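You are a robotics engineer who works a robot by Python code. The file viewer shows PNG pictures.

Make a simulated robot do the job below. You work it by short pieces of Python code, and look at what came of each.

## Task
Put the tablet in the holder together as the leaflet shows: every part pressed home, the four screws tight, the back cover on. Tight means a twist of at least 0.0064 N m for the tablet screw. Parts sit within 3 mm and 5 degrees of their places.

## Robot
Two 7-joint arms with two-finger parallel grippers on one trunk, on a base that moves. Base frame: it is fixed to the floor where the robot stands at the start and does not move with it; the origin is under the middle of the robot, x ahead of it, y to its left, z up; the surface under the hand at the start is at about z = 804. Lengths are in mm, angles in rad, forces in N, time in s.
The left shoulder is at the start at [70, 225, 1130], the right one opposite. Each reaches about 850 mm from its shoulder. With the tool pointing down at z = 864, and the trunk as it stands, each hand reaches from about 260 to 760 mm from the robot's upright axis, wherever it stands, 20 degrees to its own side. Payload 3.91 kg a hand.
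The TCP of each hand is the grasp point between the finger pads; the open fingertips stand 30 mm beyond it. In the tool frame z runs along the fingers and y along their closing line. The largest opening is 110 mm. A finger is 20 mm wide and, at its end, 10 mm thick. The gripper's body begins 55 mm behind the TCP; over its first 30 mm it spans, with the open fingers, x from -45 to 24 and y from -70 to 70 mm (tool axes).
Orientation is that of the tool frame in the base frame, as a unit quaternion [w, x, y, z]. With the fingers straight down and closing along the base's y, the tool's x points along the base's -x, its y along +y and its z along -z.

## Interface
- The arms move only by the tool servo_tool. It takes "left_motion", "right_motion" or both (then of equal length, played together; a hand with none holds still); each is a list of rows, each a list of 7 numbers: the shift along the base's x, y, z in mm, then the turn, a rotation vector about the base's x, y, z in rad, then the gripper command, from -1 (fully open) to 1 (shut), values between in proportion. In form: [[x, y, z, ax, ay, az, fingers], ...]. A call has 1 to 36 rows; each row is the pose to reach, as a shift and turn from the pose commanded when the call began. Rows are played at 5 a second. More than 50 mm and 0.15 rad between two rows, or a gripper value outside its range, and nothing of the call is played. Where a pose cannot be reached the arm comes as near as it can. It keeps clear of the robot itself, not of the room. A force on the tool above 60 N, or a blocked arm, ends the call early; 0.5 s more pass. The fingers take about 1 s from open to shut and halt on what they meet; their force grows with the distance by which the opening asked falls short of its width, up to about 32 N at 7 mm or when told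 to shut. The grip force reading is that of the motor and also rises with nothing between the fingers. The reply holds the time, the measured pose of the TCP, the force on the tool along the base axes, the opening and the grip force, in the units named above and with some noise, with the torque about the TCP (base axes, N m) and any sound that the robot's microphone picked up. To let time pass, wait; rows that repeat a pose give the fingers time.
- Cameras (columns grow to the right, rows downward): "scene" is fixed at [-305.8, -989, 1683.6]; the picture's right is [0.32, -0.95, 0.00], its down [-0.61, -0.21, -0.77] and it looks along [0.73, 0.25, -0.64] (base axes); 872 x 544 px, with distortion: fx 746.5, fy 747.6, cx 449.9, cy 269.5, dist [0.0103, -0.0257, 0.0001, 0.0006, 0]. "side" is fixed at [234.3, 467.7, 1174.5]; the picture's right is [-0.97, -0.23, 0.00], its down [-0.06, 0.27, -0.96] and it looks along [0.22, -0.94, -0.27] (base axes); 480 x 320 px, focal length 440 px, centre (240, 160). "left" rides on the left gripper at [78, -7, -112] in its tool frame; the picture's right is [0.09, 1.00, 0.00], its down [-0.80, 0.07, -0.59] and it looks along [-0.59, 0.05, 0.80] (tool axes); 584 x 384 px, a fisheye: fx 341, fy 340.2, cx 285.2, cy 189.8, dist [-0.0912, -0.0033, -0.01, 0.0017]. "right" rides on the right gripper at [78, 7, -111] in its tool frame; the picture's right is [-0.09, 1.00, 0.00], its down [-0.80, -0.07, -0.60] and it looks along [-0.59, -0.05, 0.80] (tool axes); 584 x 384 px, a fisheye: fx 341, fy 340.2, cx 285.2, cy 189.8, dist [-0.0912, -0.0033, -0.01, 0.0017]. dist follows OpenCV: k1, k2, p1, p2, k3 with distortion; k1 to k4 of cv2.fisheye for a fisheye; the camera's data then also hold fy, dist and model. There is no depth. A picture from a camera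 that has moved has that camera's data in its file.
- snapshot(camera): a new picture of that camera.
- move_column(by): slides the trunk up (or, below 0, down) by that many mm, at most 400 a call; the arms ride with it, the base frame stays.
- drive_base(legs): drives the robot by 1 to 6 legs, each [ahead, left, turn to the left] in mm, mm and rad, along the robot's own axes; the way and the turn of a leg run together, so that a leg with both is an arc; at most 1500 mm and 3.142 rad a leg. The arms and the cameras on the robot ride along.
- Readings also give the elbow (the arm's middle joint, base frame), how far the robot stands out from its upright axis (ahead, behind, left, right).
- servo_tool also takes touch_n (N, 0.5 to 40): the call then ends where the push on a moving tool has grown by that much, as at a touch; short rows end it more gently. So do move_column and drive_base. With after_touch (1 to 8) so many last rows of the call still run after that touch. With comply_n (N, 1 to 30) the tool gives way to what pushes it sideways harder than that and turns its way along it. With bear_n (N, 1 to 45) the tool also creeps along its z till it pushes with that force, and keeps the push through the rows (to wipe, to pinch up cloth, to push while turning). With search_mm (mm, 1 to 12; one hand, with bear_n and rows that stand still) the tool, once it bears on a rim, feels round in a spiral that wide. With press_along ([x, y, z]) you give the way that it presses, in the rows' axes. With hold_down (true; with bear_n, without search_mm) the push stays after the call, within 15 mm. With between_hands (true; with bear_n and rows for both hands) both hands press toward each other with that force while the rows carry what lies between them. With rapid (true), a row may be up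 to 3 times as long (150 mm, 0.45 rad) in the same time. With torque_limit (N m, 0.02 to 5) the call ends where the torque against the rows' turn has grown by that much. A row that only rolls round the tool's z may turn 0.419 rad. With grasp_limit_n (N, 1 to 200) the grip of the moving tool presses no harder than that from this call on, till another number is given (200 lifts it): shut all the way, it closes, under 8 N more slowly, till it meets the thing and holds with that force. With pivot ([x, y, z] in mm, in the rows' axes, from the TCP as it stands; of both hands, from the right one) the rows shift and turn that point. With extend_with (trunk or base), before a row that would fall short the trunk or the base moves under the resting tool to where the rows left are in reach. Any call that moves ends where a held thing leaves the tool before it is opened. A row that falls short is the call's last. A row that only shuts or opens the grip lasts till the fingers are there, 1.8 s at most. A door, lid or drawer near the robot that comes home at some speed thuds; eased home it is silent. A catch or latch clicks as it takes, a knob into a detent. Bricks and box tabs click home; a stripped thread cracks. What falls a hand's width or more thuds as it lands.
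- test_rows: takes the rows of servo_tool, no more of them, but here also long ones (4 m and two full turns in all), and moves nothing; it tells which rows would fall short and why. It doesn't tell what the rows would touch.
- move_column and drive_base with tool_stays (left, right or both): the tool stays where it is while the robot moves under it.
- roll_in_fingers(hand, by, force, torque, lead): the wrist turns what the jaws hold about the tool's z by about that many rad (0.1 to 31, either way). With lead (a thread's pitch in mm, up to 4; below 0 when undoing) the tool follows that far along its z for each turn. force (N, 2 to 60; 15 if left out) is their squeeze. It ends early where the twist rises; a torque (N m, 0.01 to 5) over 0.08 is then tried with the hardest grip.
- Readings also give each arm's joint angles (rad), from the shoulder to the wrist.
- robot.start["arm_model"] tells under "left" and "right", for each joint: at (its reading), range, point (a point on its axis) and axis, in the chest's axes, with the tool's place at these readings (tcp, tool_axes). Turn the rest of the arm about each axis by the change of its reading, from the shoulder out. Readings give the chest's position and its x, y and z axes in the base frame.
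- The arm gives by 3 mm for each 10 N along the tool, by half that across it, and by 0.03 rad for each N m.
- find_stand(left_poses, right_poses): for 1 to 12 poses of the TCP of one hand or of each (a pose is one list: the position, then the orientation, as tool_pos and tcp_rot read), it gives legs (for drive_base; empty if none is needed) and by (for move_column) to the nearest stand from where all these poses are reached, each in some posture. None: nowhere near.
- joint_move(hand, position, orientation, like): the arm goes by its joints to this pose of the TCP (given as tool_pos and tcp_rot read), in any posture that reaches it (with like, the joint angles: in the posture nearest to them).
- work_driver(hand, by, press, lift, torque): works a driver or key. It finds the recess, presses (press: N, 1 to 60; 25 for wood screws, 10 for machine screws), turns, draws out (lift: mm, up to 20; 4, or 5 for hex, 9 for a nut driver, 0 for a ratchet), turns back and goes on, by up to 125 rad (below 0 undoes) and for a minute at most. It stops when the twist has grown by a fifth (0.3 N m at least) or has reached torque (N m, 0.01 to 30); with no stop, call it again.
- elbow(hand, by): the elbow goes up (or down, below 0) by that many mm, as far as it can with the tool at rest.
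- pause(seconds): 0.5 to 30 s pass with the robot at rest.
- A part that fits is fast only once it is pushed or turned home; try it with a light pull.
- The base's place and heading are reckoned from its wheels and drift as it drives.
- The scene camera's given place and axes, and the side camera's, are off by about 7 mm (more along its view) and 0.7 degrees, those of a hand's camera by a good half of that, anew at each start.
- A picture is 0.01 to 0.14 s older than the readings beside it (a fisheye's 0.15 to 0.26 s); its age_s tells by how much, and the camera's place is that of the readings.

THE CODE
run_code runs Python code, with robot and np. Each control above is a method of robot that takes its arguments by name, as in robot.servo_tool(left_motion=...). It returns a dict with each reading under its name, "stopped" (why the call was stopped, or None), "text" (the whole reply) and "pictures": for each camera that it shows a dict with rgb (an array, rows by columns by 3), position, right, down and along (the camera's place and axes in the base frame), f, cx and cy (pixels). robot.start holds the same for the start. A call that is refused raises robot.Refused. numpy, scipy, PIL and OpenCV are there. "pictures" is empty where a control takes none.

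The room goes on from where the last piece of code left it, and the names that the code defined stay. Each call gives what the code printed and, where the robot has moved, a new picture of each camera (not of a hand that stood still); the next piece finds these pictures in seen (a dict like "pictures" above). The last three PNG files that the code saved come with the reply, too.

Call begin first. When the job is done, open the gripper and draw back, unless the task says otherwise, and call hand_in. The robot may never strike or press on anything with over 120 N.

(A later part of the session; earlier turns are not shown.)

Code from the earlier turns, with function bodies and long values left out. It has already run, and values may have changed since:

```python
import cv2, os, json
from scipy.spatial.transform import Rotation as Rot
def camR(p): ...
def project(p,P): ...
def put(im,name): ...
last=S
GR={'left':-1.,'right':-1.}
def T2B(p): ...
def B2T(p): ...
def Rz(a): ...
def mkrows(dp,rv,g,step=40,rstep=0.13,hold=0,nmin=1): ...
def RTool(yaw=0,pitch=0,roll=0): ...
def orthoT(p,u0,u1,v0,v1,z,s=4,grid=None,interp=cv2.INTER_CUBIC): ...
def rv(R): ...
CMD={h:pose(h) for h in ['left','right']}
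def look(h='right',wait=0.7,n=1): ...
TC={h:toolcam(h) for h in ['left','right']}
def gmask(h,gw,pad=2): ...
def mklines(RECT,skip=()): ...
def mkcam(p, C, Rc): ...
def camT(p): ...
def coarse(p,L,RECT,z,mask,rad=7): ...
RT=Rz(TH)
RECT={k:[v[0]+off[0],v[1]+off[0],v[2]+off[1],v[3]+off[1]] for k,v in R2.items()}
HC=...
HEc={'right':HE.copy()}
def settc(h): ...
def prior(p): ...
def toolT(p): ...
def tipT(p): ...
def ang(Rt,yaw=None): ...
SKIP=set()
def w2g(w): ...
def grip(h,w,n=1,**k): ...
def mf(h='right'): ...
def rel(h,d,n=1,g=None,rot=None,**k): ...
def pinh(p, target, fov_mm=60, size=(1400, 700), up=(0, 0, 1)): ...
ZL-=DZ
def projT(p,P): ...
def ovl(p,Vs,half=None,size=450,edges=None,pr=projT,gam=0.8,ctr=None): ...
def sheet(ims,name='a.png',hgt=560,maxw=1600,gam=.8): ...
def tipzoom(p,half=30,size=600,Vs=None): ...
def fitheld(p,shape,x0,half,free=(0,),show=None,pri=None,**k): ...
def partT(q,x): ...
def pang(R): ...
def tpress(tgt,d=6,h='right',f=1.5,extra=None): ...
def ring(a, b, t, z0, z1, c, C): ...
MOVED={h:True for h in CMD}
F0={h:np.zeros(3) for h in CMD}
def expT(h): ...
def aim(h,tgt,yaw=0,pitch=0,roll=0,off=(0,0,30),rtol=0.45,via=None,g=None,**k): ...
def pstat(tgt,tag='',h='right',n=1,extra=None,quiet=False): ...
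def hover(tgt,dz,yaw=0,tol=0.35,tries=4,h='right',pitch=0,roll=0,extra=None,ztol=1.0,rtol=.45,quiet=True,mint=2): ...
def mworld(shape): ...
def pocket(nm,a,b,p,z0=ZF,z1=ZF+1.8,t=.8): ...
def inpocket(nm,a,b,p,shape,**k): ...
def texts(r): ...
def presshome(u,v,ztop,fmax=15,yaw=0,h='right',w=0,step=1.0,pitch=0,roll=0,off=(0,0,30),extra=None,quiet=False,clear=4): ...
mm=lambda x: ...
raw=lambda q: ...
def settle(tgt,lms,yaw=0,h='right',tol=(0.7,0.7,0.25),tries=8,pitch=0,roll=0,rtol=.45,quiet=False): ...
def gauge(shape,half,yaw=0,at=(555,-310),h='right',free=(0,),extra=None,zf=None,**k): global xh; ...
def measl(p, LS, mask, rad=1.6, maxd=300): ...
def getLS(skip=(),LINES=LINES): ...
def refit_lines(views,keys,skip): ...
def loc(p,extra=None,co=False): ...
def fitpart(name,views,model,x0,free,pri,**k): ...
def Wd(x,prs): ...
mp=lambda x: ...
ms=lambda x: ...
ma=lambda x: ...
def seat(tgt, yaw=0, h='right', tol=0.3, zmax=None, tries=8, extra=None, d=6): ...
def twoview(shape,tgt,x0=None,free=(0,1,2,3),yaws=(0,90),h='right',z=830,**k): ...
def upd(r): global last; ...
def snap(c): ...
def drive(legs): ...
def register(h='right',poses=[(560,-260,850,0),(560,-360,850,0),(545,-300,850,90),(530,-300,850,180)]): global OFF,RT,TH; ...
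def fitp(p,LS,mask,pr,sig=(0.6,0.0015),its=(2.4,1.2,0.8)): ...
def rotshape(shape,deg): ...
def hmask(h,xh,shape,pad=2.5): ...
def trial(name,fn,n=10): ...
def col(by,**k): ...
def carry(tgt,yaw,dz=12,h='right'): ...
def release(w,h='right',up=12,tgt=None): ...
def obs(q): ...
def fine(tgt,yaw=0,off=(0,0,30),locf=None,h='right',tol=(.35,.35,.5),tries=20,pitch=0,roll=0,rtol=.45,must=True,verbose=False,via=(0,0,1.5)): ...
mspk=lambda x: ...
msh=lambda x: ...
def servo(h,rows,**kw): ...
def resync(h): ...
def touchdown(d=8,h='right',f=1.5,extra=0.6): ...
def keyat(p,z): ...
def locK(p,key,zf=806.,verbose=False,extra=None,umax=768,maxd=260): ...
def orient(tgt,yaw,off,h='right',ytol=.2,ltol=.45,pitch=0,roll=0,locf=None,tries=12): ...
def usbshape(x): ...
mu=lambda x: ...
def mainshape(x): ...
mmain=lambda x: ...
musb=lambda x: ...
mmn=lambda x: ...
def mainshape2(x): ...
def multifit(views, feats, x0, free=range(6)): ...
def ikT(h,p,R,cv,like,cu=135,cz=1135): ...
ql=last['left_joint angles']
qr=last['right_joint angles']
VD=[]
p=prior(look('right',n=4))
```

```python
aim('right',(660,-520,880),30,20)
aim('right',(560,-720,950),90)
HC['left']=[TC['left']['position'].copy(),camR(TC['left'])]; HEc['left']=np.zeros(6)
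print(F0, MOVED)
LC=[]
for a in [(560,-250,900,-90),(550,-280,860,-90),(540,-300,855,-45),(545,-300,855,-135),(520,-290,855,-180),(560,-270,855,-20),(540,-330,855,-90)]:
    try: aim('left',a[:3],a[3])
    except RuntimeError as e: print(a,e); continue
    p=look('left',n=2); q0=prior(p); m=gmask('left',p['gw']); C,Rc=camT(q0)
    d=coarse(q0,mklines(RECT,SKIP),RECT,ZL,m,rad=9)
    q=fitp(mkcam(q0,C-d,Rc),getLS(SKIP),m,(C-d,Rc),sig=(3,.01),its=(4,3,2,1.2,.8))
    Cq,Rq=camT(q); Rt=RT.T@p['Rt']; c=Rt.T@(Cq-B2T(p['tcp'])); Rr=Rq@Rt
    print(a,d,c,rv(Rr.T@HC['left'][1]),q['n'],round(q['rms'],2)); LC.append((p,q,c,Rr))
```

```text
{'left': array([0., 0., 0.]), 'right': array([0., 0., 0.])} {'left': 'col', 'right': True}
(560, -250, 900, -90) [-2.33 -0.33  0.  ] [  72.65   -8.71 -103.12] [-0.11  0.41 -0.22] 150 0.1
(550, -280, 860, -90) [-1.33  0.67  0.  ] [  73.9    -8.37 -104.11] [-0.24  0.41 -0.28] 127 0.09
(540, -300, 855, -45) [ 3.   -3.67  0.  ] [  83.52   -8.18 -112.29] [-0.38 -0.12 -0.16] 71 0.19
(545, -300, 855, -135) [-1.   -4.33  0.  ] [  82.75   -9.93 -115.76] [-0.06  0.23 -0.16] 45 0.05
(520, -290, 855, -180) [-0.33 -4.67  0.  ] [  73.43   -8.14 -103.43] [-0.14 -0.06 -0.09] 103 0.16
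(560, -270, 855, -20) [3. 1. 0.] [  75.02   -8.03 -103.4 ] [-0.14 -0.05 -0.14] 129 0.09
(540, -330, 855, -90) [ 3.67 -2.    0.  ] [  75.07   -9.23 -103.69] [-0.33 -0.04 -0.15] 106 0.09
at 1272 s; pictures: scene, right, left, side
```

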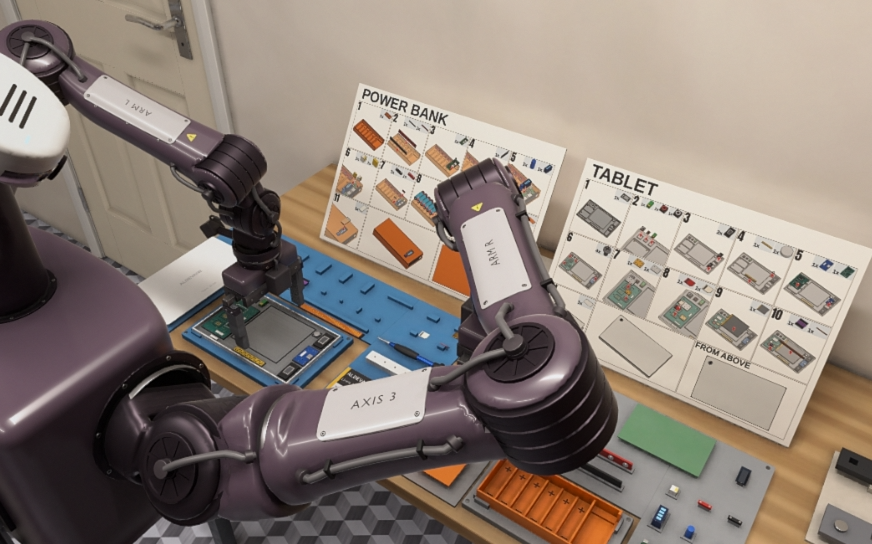

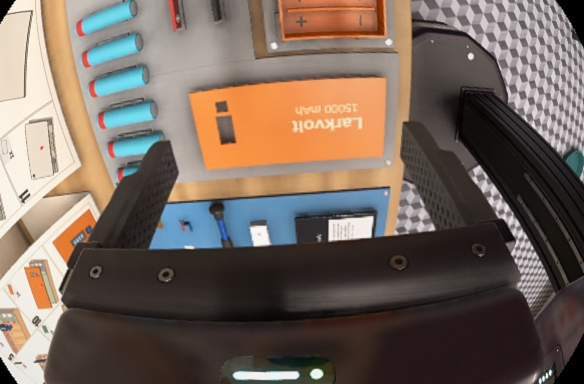

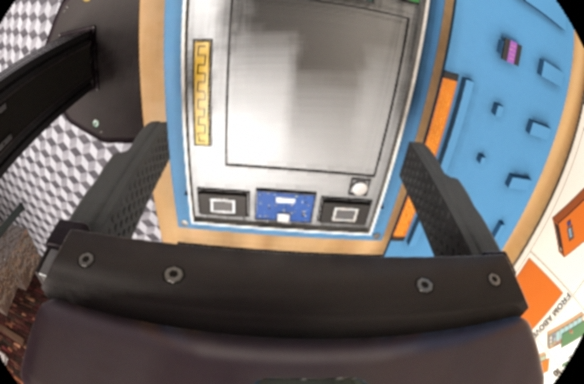

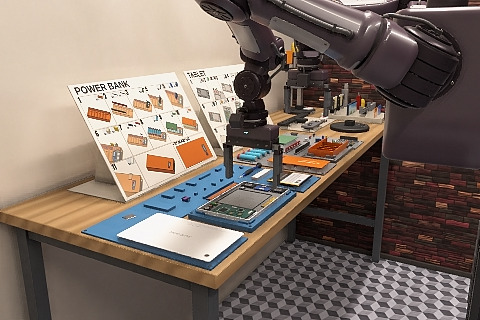

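```python
good=[0,1,4,5,6]
for it in range(2):
    c=np.mean([LC[i][2] for i in good],0); Rr=Rot.from_matrix([LC[i][3] for i in good]).mean().as_matrix()
    HC['left']=[c,Rr]
    # reported camera -> true camera
    c0,R0c=np.array([78.,-7,-112]),None
    hes=[]
    for p,_,_,_ in LC:
        C,Rc=camT(p); Rt=RT.T@p['Rt']; Ct=B2T(p['tcp'])+Rt@c; Rtc=Rr@Rt.T
        hes.append(np.r_[Rc@(Ct-C),Rot.from_matrix(Rtc@Rc.T).as_rotvec()])
    HEc['left']=np.mean(hes,0); print(c,HEc['left'][:3],np.degrees(HEc['left'][3:]),np.std(hes,0))
    for i,(p,_,_,_) in enumerate(LC):
        q0=prior(p); q=fitp(q0,getLS(SKIP),gmask('left',p['gw']),camT(q0),sig=(1.5,.004),its=(3,2,1.2,.8))
        Cq,Rq=camT(q); Rt=RT.T@p['Rt']; cc=Rt.T@(Cq-B2T(p['tcp'])); R_=Rq@Rt; LC[i]=(p,q,cc,R_)
        if it: print(cc,rv(R_.T@Rr),q['n'],round(q['rms'],2))
    good=range(len(LC))
settc('left')
p=LC[-1][0]; ims=[]
for s in [-1,1]:
    V=np.array([[x,s*(p['gw']/2+y),30] for x,y in [(-10,0),(10,0),(10,10),(-10,10)]])
    ims.append(ovl(p,V,30,500,pr=lambda p_,P:project(TC['left'],P)))
p=VD[0]
for s in [-1,1]:
    V=np.array([[x,s*(p['gw']/2+y),30] for x,y in [(-10,0),(10,0),(10,10),(-10,10)]])
    ims.append(ovl(p,V,30,500,pr=lambda p_,P:project(TC['right'],P)))
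sheet(ims,hgt=390)
```

```text
[  74.01   -8.5  -103.55] [-1.51 -1.78  8.71] [-0.17 -0.19  0.05] [0.58 0.79 1.03 0.   0.   0.  ]
[  73.85   -8.53 -103.66] [-1.56 -1.59  8.71] [-0.18 -0.23  0.02] [0.58 0.79 1.03 0.   0.   0.  ]
[  72.68   -8.89 -103.11] [ 0.08  0.26 -0.05] 150 0.11
[  73.92   -8.39 -104.09] [-0.01  0.25 -0.1 ] 127 0.1
[  74.26   -8.27 -103.26] [-0.27 -0.16  0.06] 106 0.08
[  72.78   -8.76 -104.64] [ 0.11  0.18 -0.03] 105 0.11
[  73.1    -8.09 -103.51] [ 0.11 -0.11  0.05] 99 0.18
[  75.07   -8.24 -103.35] [ 0.03 -0.21  0.03] 128 0.08
[  74.91   -9.1  -103.76] [-0.05 -0.13  0.02] 105 0.1
at 1272 s; pictures: a.png
```

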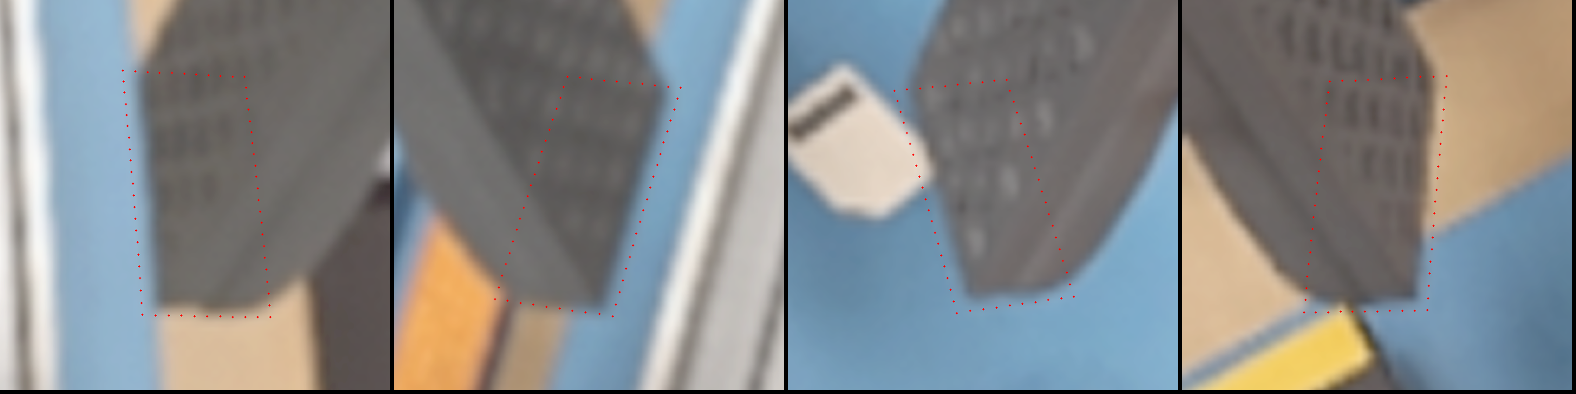

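```python
aim('left',(600,-420,880),-90,g=w2g(34))
aim('left',(646.5,-492,845),-90); 
aim('left',(646.5,-492,828),-90); p=prior(look('left',n=2))
print(tipT(p),ang(toolT(p)[1]),last['left_joint angles'])
put(orthoT(p,590,690,-560,-420,811,s=9,grid=10),'a.png')
```

```text
[ 647.24 -493.39  827.59] [269.83  -0.28   0.15] [1.883, -0.169, -2.1, 1.162, -1.145, 0.51, 1.353]
at 1276 s; pictures: scene, left, side, a.png
```

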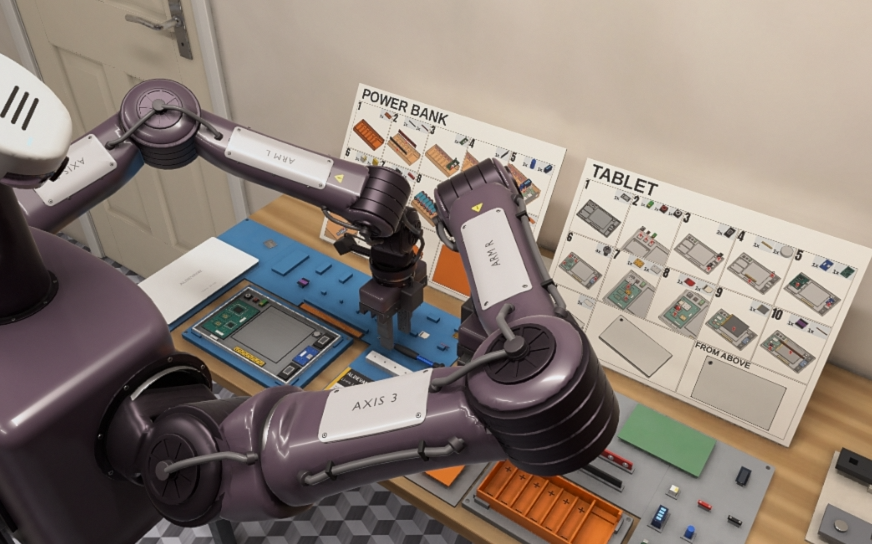

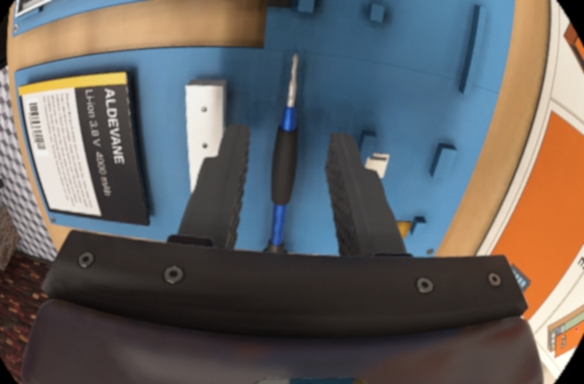

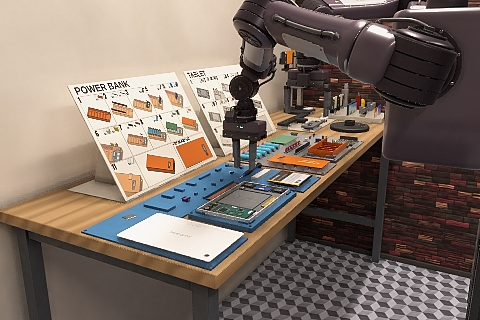

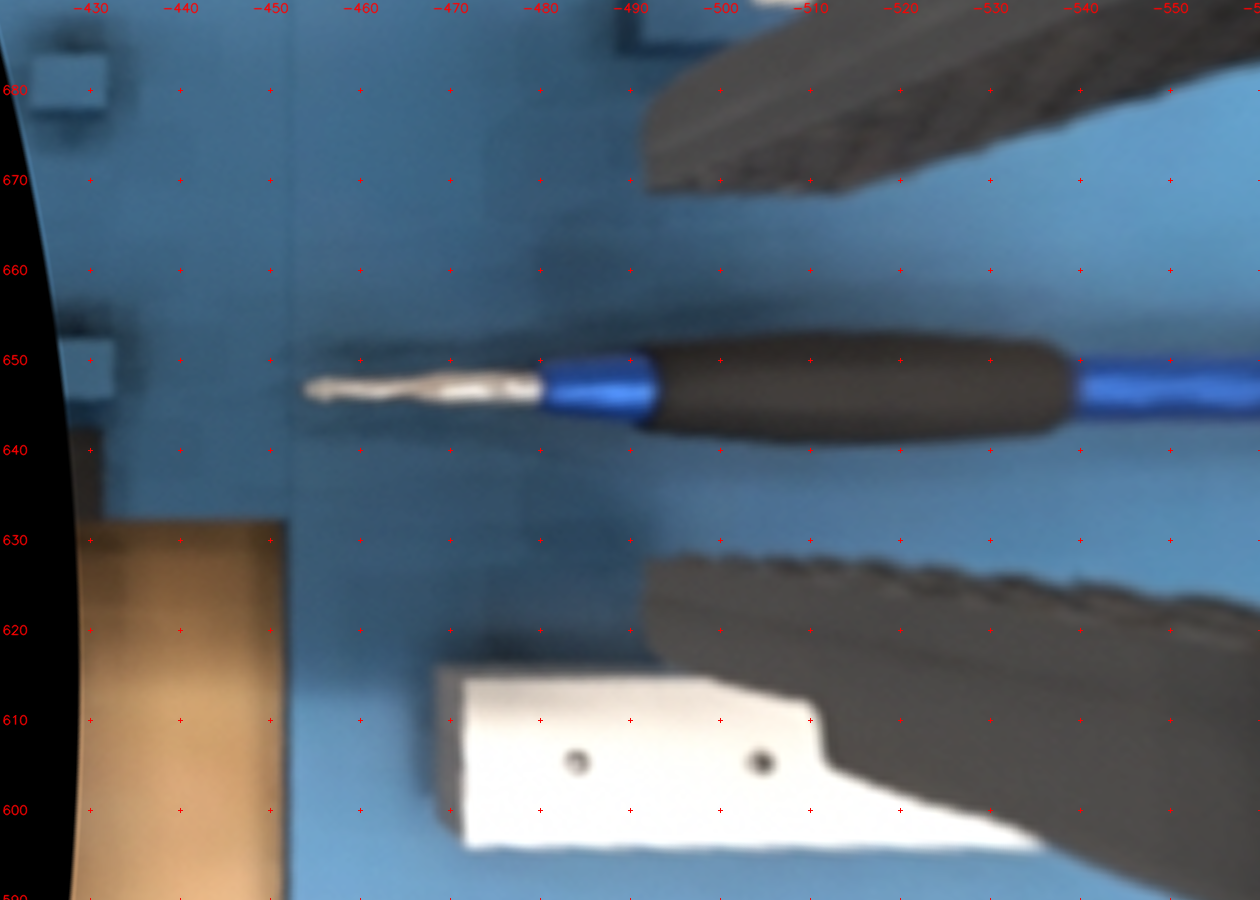

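```python
obs(p); grip('left',27)
aim('left',(647,-492.5,812),-90); p=obs(prior(look('left'))); print(tipT(p),mf('left'))
aim('left',(647,-492.5,805.8),-90,touch_n=3,step=1); p=obs(prior(look('left'))); print(tipT(p),mf('left'))
pD0=p
r=grip('left',0,grasp_limit_n=25); print(r['left_grip_width'],r['left_grip_force'],mf('left'))
p1=prior(look('left')); print(tipT(p1),last['left_grip_width'],last['left_grip_force'],mf('left')); LPICK=(tipT(p1),toolT(p1)[1])
rel('left',(0,0,15),n=4); p2=prior(look('left',n=2)); print(tipT(p2),last['left_grip_width'],mf('left'))
sheet([tipzoom(x,90) for x in (pD0,p1,p2)],hgt=520)
```

```text
[ 646.34 -492.7   812.84] [ 0.25 -0.01 -0.09]
[ 647.47 -492.14  804.27] [ 0.18  0.09 -0.16]
9.6 25.4 [0.1  0.09 0.18]
[ 646.95 -492.81  805.15] 9.6 25.4 [0.04 0.32 0.63]
[ 647.39 -492.34  819.6 ] 9.6 [-0.21  0.13 -0.09]
at 1285 s; pictures: scene, left, side, a.png
```

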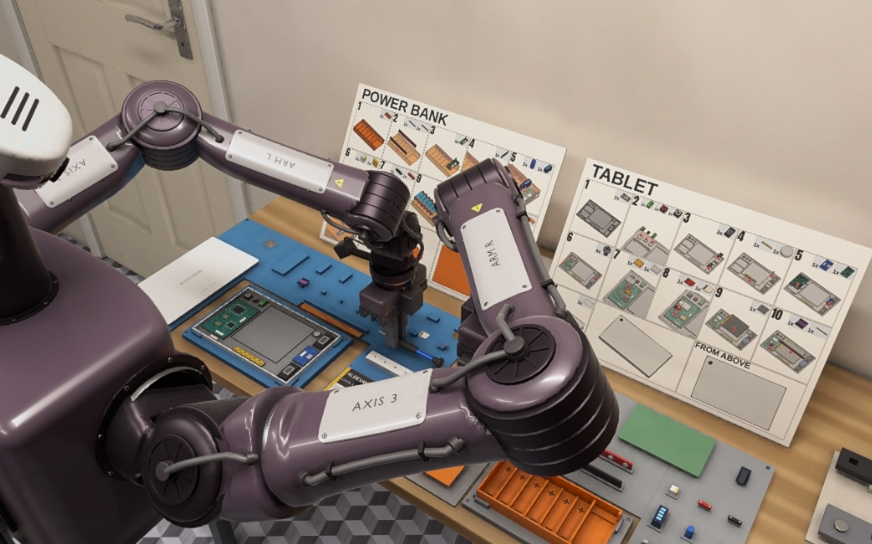

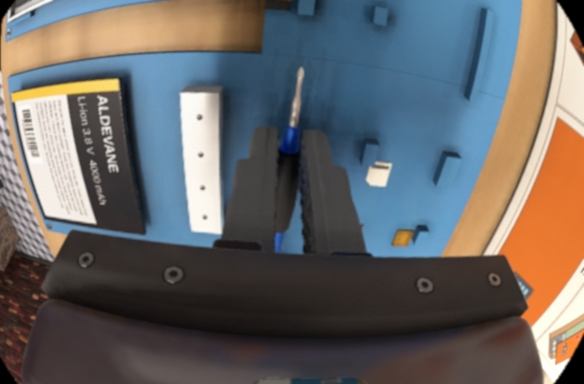

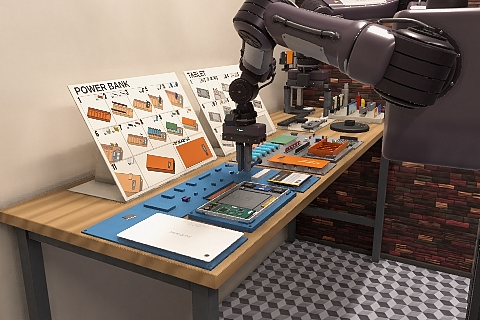

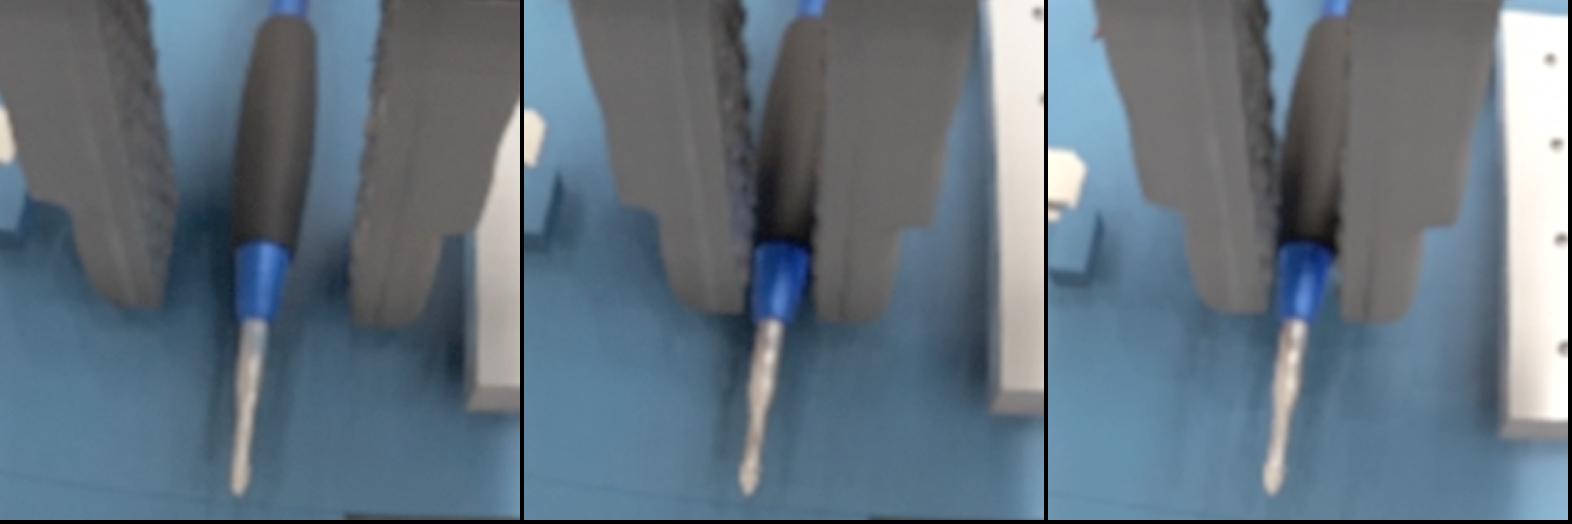

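```python
rel('left',(0,0,90),n=4)
aim('left',(590,-400,960),-90,0)
aim('left',(590,-400,960),-90,45); pL=prior(look('left',n=2)); tL,RL=toolT(pL); print(tL,last['left_joint angles'],last['left_grip_width'])
dtip=tL+RL@[37.5,0,24.5]; dcap=tL+RL@[-92,0,24.0]; ax=(dtip-dcap)/np.linalg.norm(dtip-dcap); print(dtip,dcap,ax)
aim('right',(590,-650,1060),90,0)
aim('right',dcap-ax*40,90,45,g=w2g(60)); pR=prior(look('right',n=2)); print(tipT(pR),last['right_joint angles'])
put(ovl(pR,[np.array([dtip,dcap])],110,800,edges=[(0,1)]),'a.png')
```

```text
[ 588.63 -378.22  980.31] [1.943, 0.899, -1.888, 1.977, -0.688, 0.504, 1.337] 9.6
[ 588.33 -368.82  936.52] [ 589.38 -460.47 1028.  ] [-0.01  0.71 -0.71]
[ 591.89 -490.65 1056.91] [2.269, 1.0, -1.981, 1.955, -0.766, 0.768, 1.372]
at 1294 s; pictures: scene, right, left, side, a.png
```

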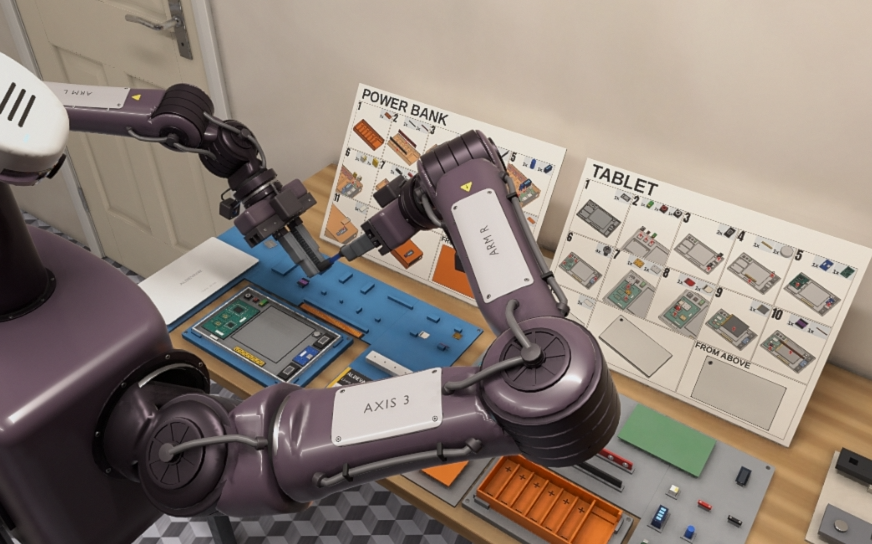

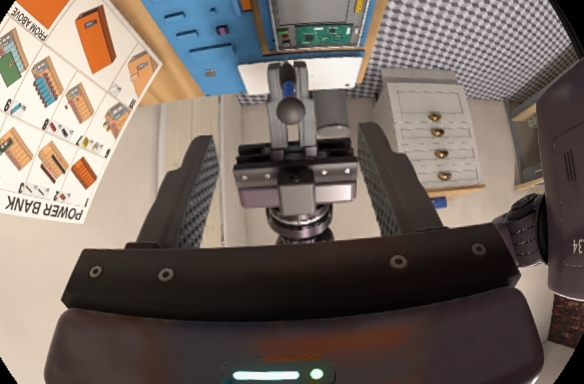

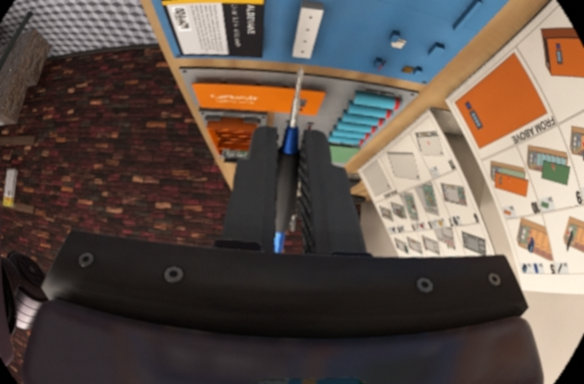

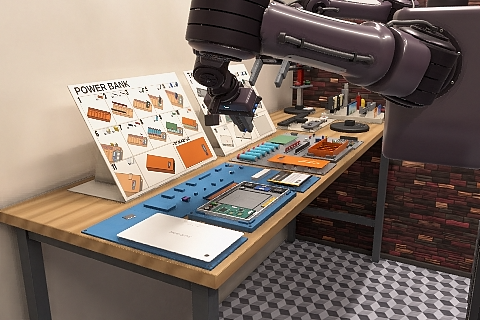

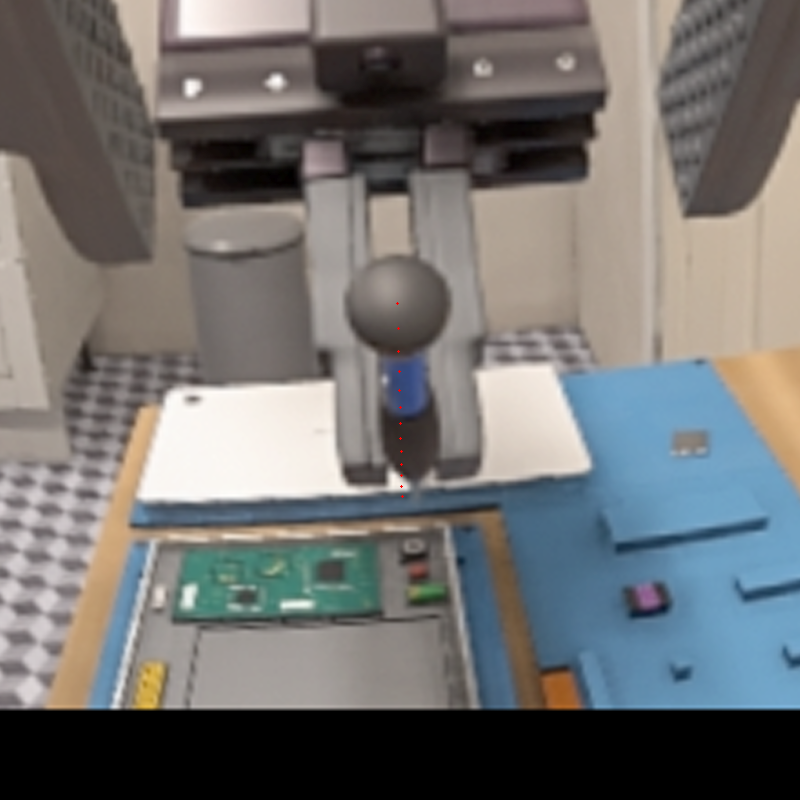

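```python
def planeview(p,O,ex,ey,x0,x1,y0,y1,s=8,grid=10):
    xs=x0+(np.arange(int((x1-x0)*s))+.5)/s; ys=y0+(np.arange(int((y1-y0)*s))+.5)/s
    X,Y=np.meshgrid(xs,ys); uv=projT(p,O+X[...,None]*ex+Y[...,None]*ey).astype(np.float32)
    im=cv2.remap(p['rgb'],uv[...,0],uv[...,1],cv2.INTER_CUBIC); im=((im/255.)**.75*255).astype(np.uint8)
    if grid:
        for x in np.arange(np.ceil(x0/grid)*grid,x1,grid):
            cv2.putText(im,'%g'%x,(int((x-x0)*s)-10,12),0,.4,(255,0,0),1)
            for y in np.arange(np.ceil(y0/grid)*grid,y1,grid):
                cv2.drawMarker(im,(int((x-x0)*s),int((y-y0)*s)),(255,0,0),0,5,1)
        for y in np.arange(np.ceil(y0/grid)*grid,y1,grid): cv2.putText(im,'%g'%y,(0,int((y-y0)*s)+4),0,.4,(255,0,0),1)
    return im
def aimR(h,tgt,Rd,off=(0,0,30),rtol=.3,g=None,**k):
    R=RT.T@CMD[h][1]; off=np.array(off,float); dr=Rot.from_matrix(Rd@R.T).as_rotvec()
    if np.degrees(np.linalg.norm(dr))<rtol: dr=dr*0; Rd=R
    dp=np.asarray(tgt,float)-Rd@off-expT(h); g=GR[h] if g is None else g; via=k.pop('via',None)
    rows=mkrows(T2B(dp),T2B(dr),g,step=k.pop('step',25),nmin=k.pop('nmin',1))
    if via is not None: rows=[list(T2B(dp+via))+list(T2B(dr))+[g]]+rows[-1:]
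    if np.linalg.norm(dp)>60 or np.linalg.norm(dr)>.3:
        t=robot.test_rows(**{h+'_motion':rows})
        if 'every row' not in t['text']: raise RuntimeError(t['text'][:400])
    return servo(h,rows,**k)
RH=RT.T@RTool(90,45); HV=[pR]
for a in [70,-70]:
    aimR('right',dcap+ax*0,RH@Rz(np.radians(a)),g=-1.); HV.append(prior(look('right',n=2)))
aimR('right',dcap+ax*0,RH); HV.append(prior(look('right',n=3)))
put(planeview(HV[-1],tL+RL@[-10.4,0,0],RL[:,1],RL[:,2],-50,50,-70,40,s=8),'a.png')
sheet([planeview(p,dtip,-ax,np.cross(ax,(camT(p)[0]-dtip))/np.linalg.norm(np.cross(ax,(camT(p)[0]-dtip))),-10,145,-16,16,s=9) for p in HV[1:]],'b.png',hgt=288,gam=1)
```

```text
at 1306 s; pictures: scene, right, side, a.png, b.png
```

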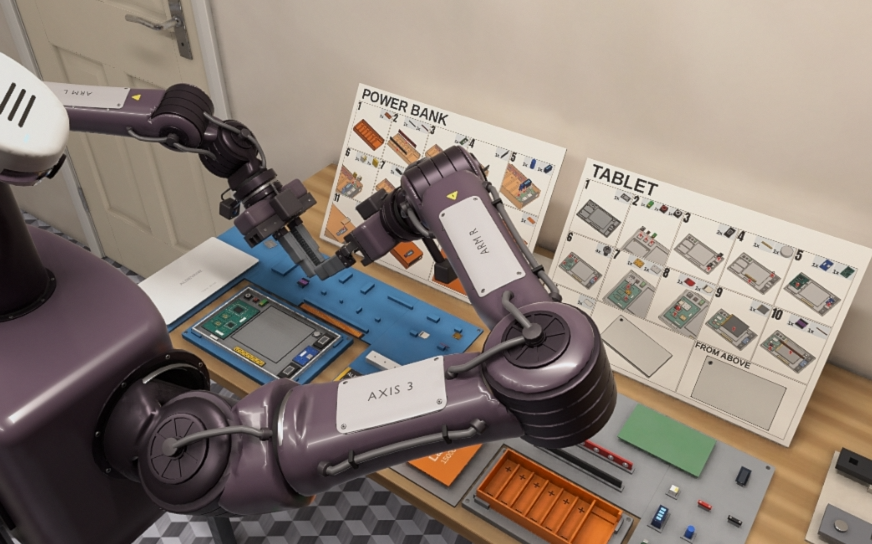

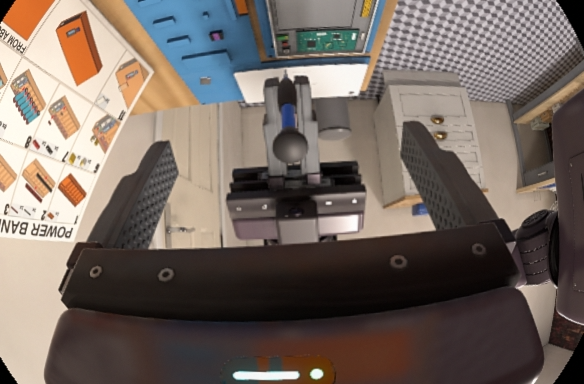

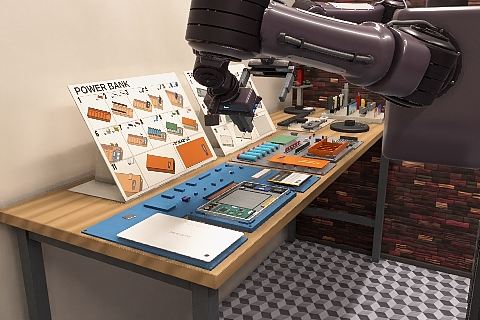

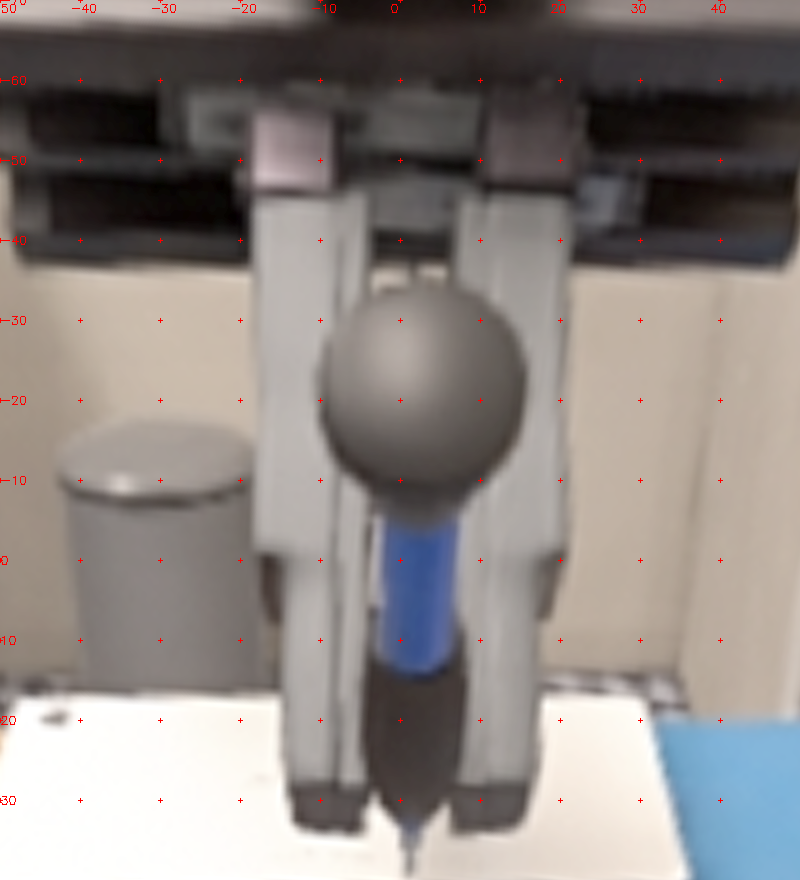

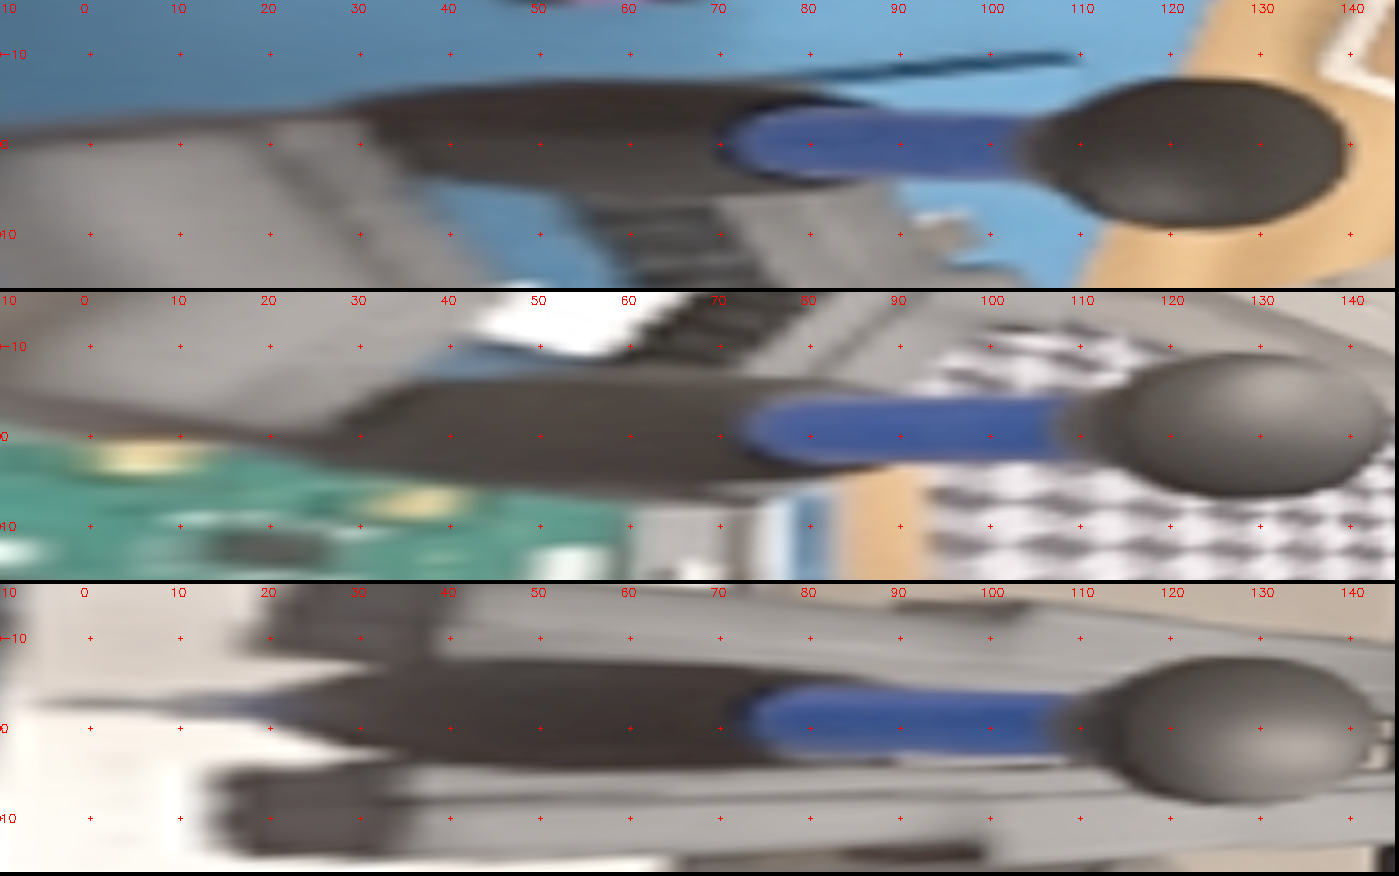

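```python
def Pd(s): return dtip-ax*s+RH[:,1]*(-1.2+(s-55)*0.021)+RH[:,0]*(0.2-(s-55)*0.0195)
ax2=Pd(0)-Pd(100); ax2/=np.linalg.norm(ax2)
RH2=Rot.from_rotvec(np.cross(RH[:,2],ax2)).as_matrix()@RH; print(rv(RH2@RH.T))
obs(HV[-1])
aimR('right',Pd(100),RH2,g=w2g(34),step=15); obs(prior(look('right')))
aimR('right',Pd(62),RH2,step=10,touch_n=3); obs(prior(look('right')))
aimR('right',Pd(52),RH2,step=3,touch_n=3); p=obs(prior(look('right',n=2))); t,R=toolT(p); print(R.T@(Pd(52)-t),R.T@ax2,mf('right'),mf('left'))
def toolview(p,z0=-30,z1=100,half=20,s=9,x=0):
    t,R=toolT(p); return planeview(p,t+R@[x,0,0],R[:,2],R[:,1],z0,z1,-half,half,s=s)
put(toolview(p,half=30),'a.png')
```

```text
[-1.06 -0.52 -0.52]
[ 0.84 -0.05 30.96] [-0. -0.  1.] [-0.09  0.03 -0.21] [-0.24 -0.07 -0.49]
at 1313 s; pictures: scene, right, side, a.png
```

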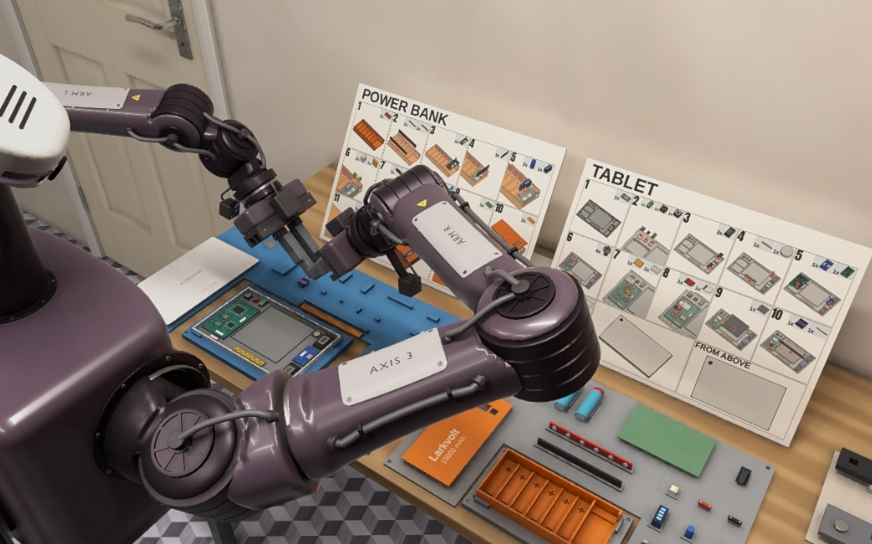

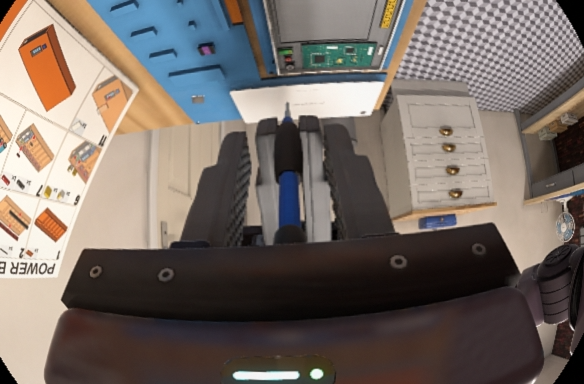

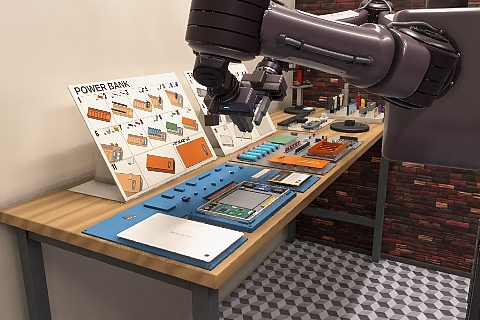

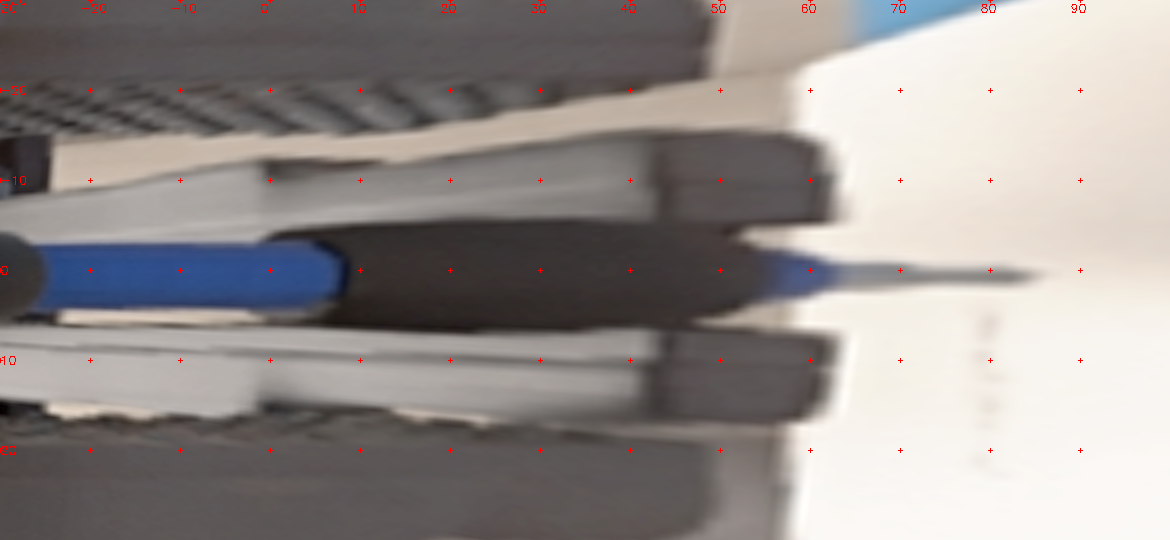

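```python
rel('right',RH2@[0.9,0.4,2.0],n=2); p=prior(look('right',n=2)); t,R=toolT(p); print(R.T@(Pd(52)-t),mf('right'),mf('left'))
ims=[toolview(p)]
r=grip('right',0,grasp_limit_n=10); p=prior(look('right',n=2)); print(last['right_grip_width'],last['right_grip_force'],mf('right'),mf('left')); ims.append(toolview(p))
r=grip('right',0,grasp_limit_n=200,n=3); p=prior(look('right',n=2)); print(last['right_grip_width'],last['right_grip_force'],mf('right'),mf('left')); ims.append(toolview(p))
sheet(ims,hgt=360,gam=1)
```

```text
[ 0.37 -1.31 28.17] [-0.15  0.06  0.11] [ 0.09  0.05 -0.2 ]
15.4 8.5 [ 0.99 -1.64  0.24] [-0.88  1.05 -0.57]
15.1 31.9 [ 1.15 -1.47  0.8 ] [-0.77  1.85 -1.46]
at 1319 s; pictures: scene, right, side, a.png
```

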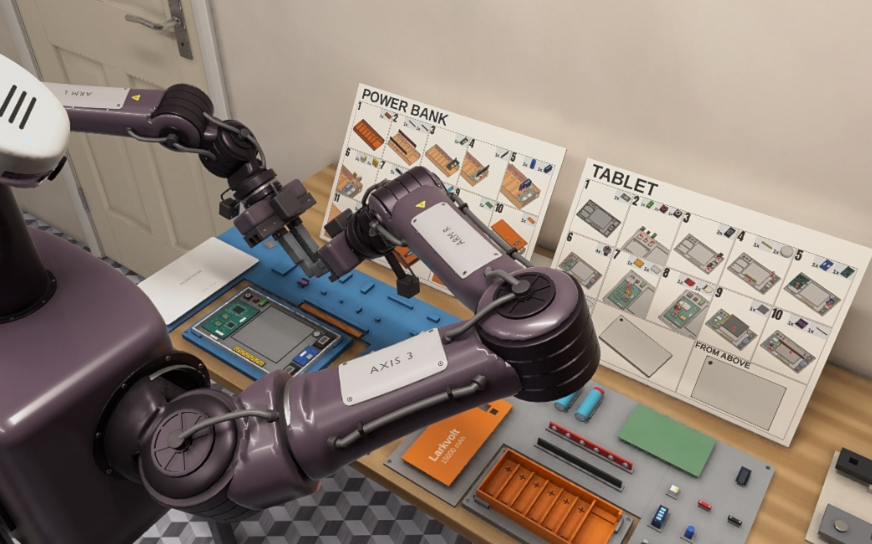

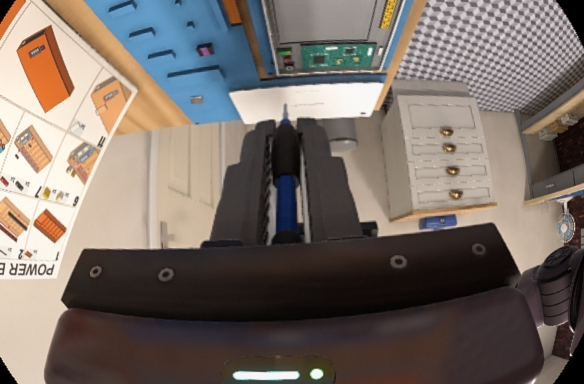

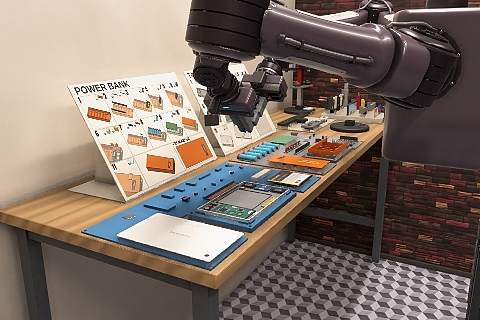

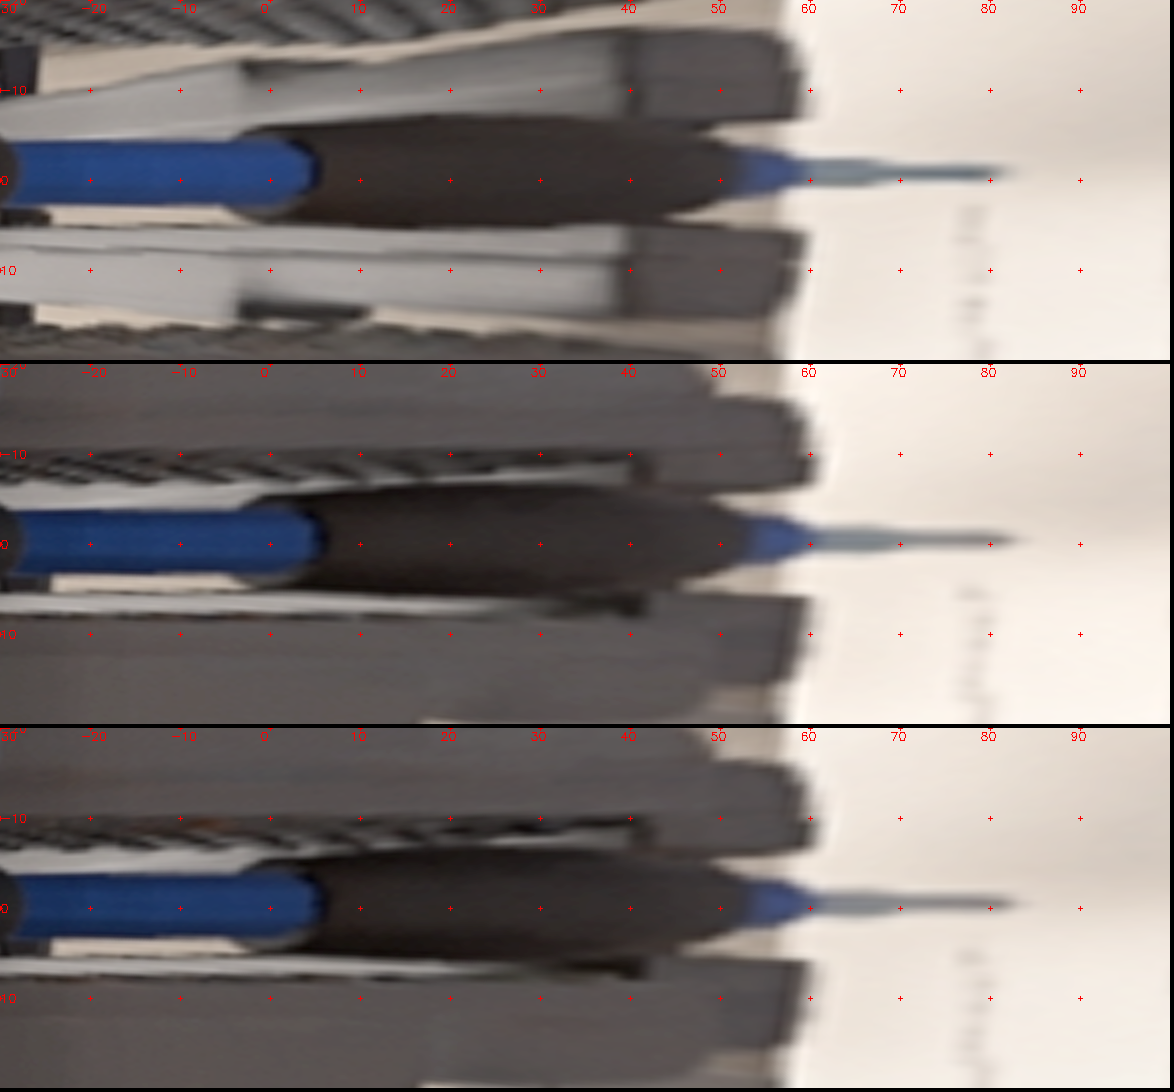

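```python
grip('left',18,n=2); p=prior(look('right',n=2)); print(last['left_grip_width'],mf('right'),mf('left')); ims=[toolview(p)]
rel('left',ax2*7.5,n=3); upd(robot.pause(seconds=.6))
grip('left',0,grasp_limit_n=25); p=prior(look('right',n=2)); print(last['left_grip_width'],last['left_grip_force'],mf('right'),mf('left')); ims.append(toolview(p))
sheet(ims,hgt=360,gam=1)
```

```text
17.9 [ 0.26 -0.07 -0.28] [ 0.1   0.12 -0.01]
9.2 22.6 [ 2.4  -0.02  0.73] [-1.98  0.13 -0.51]
at 1325 s; pictures: scene, left, side, a.png
```

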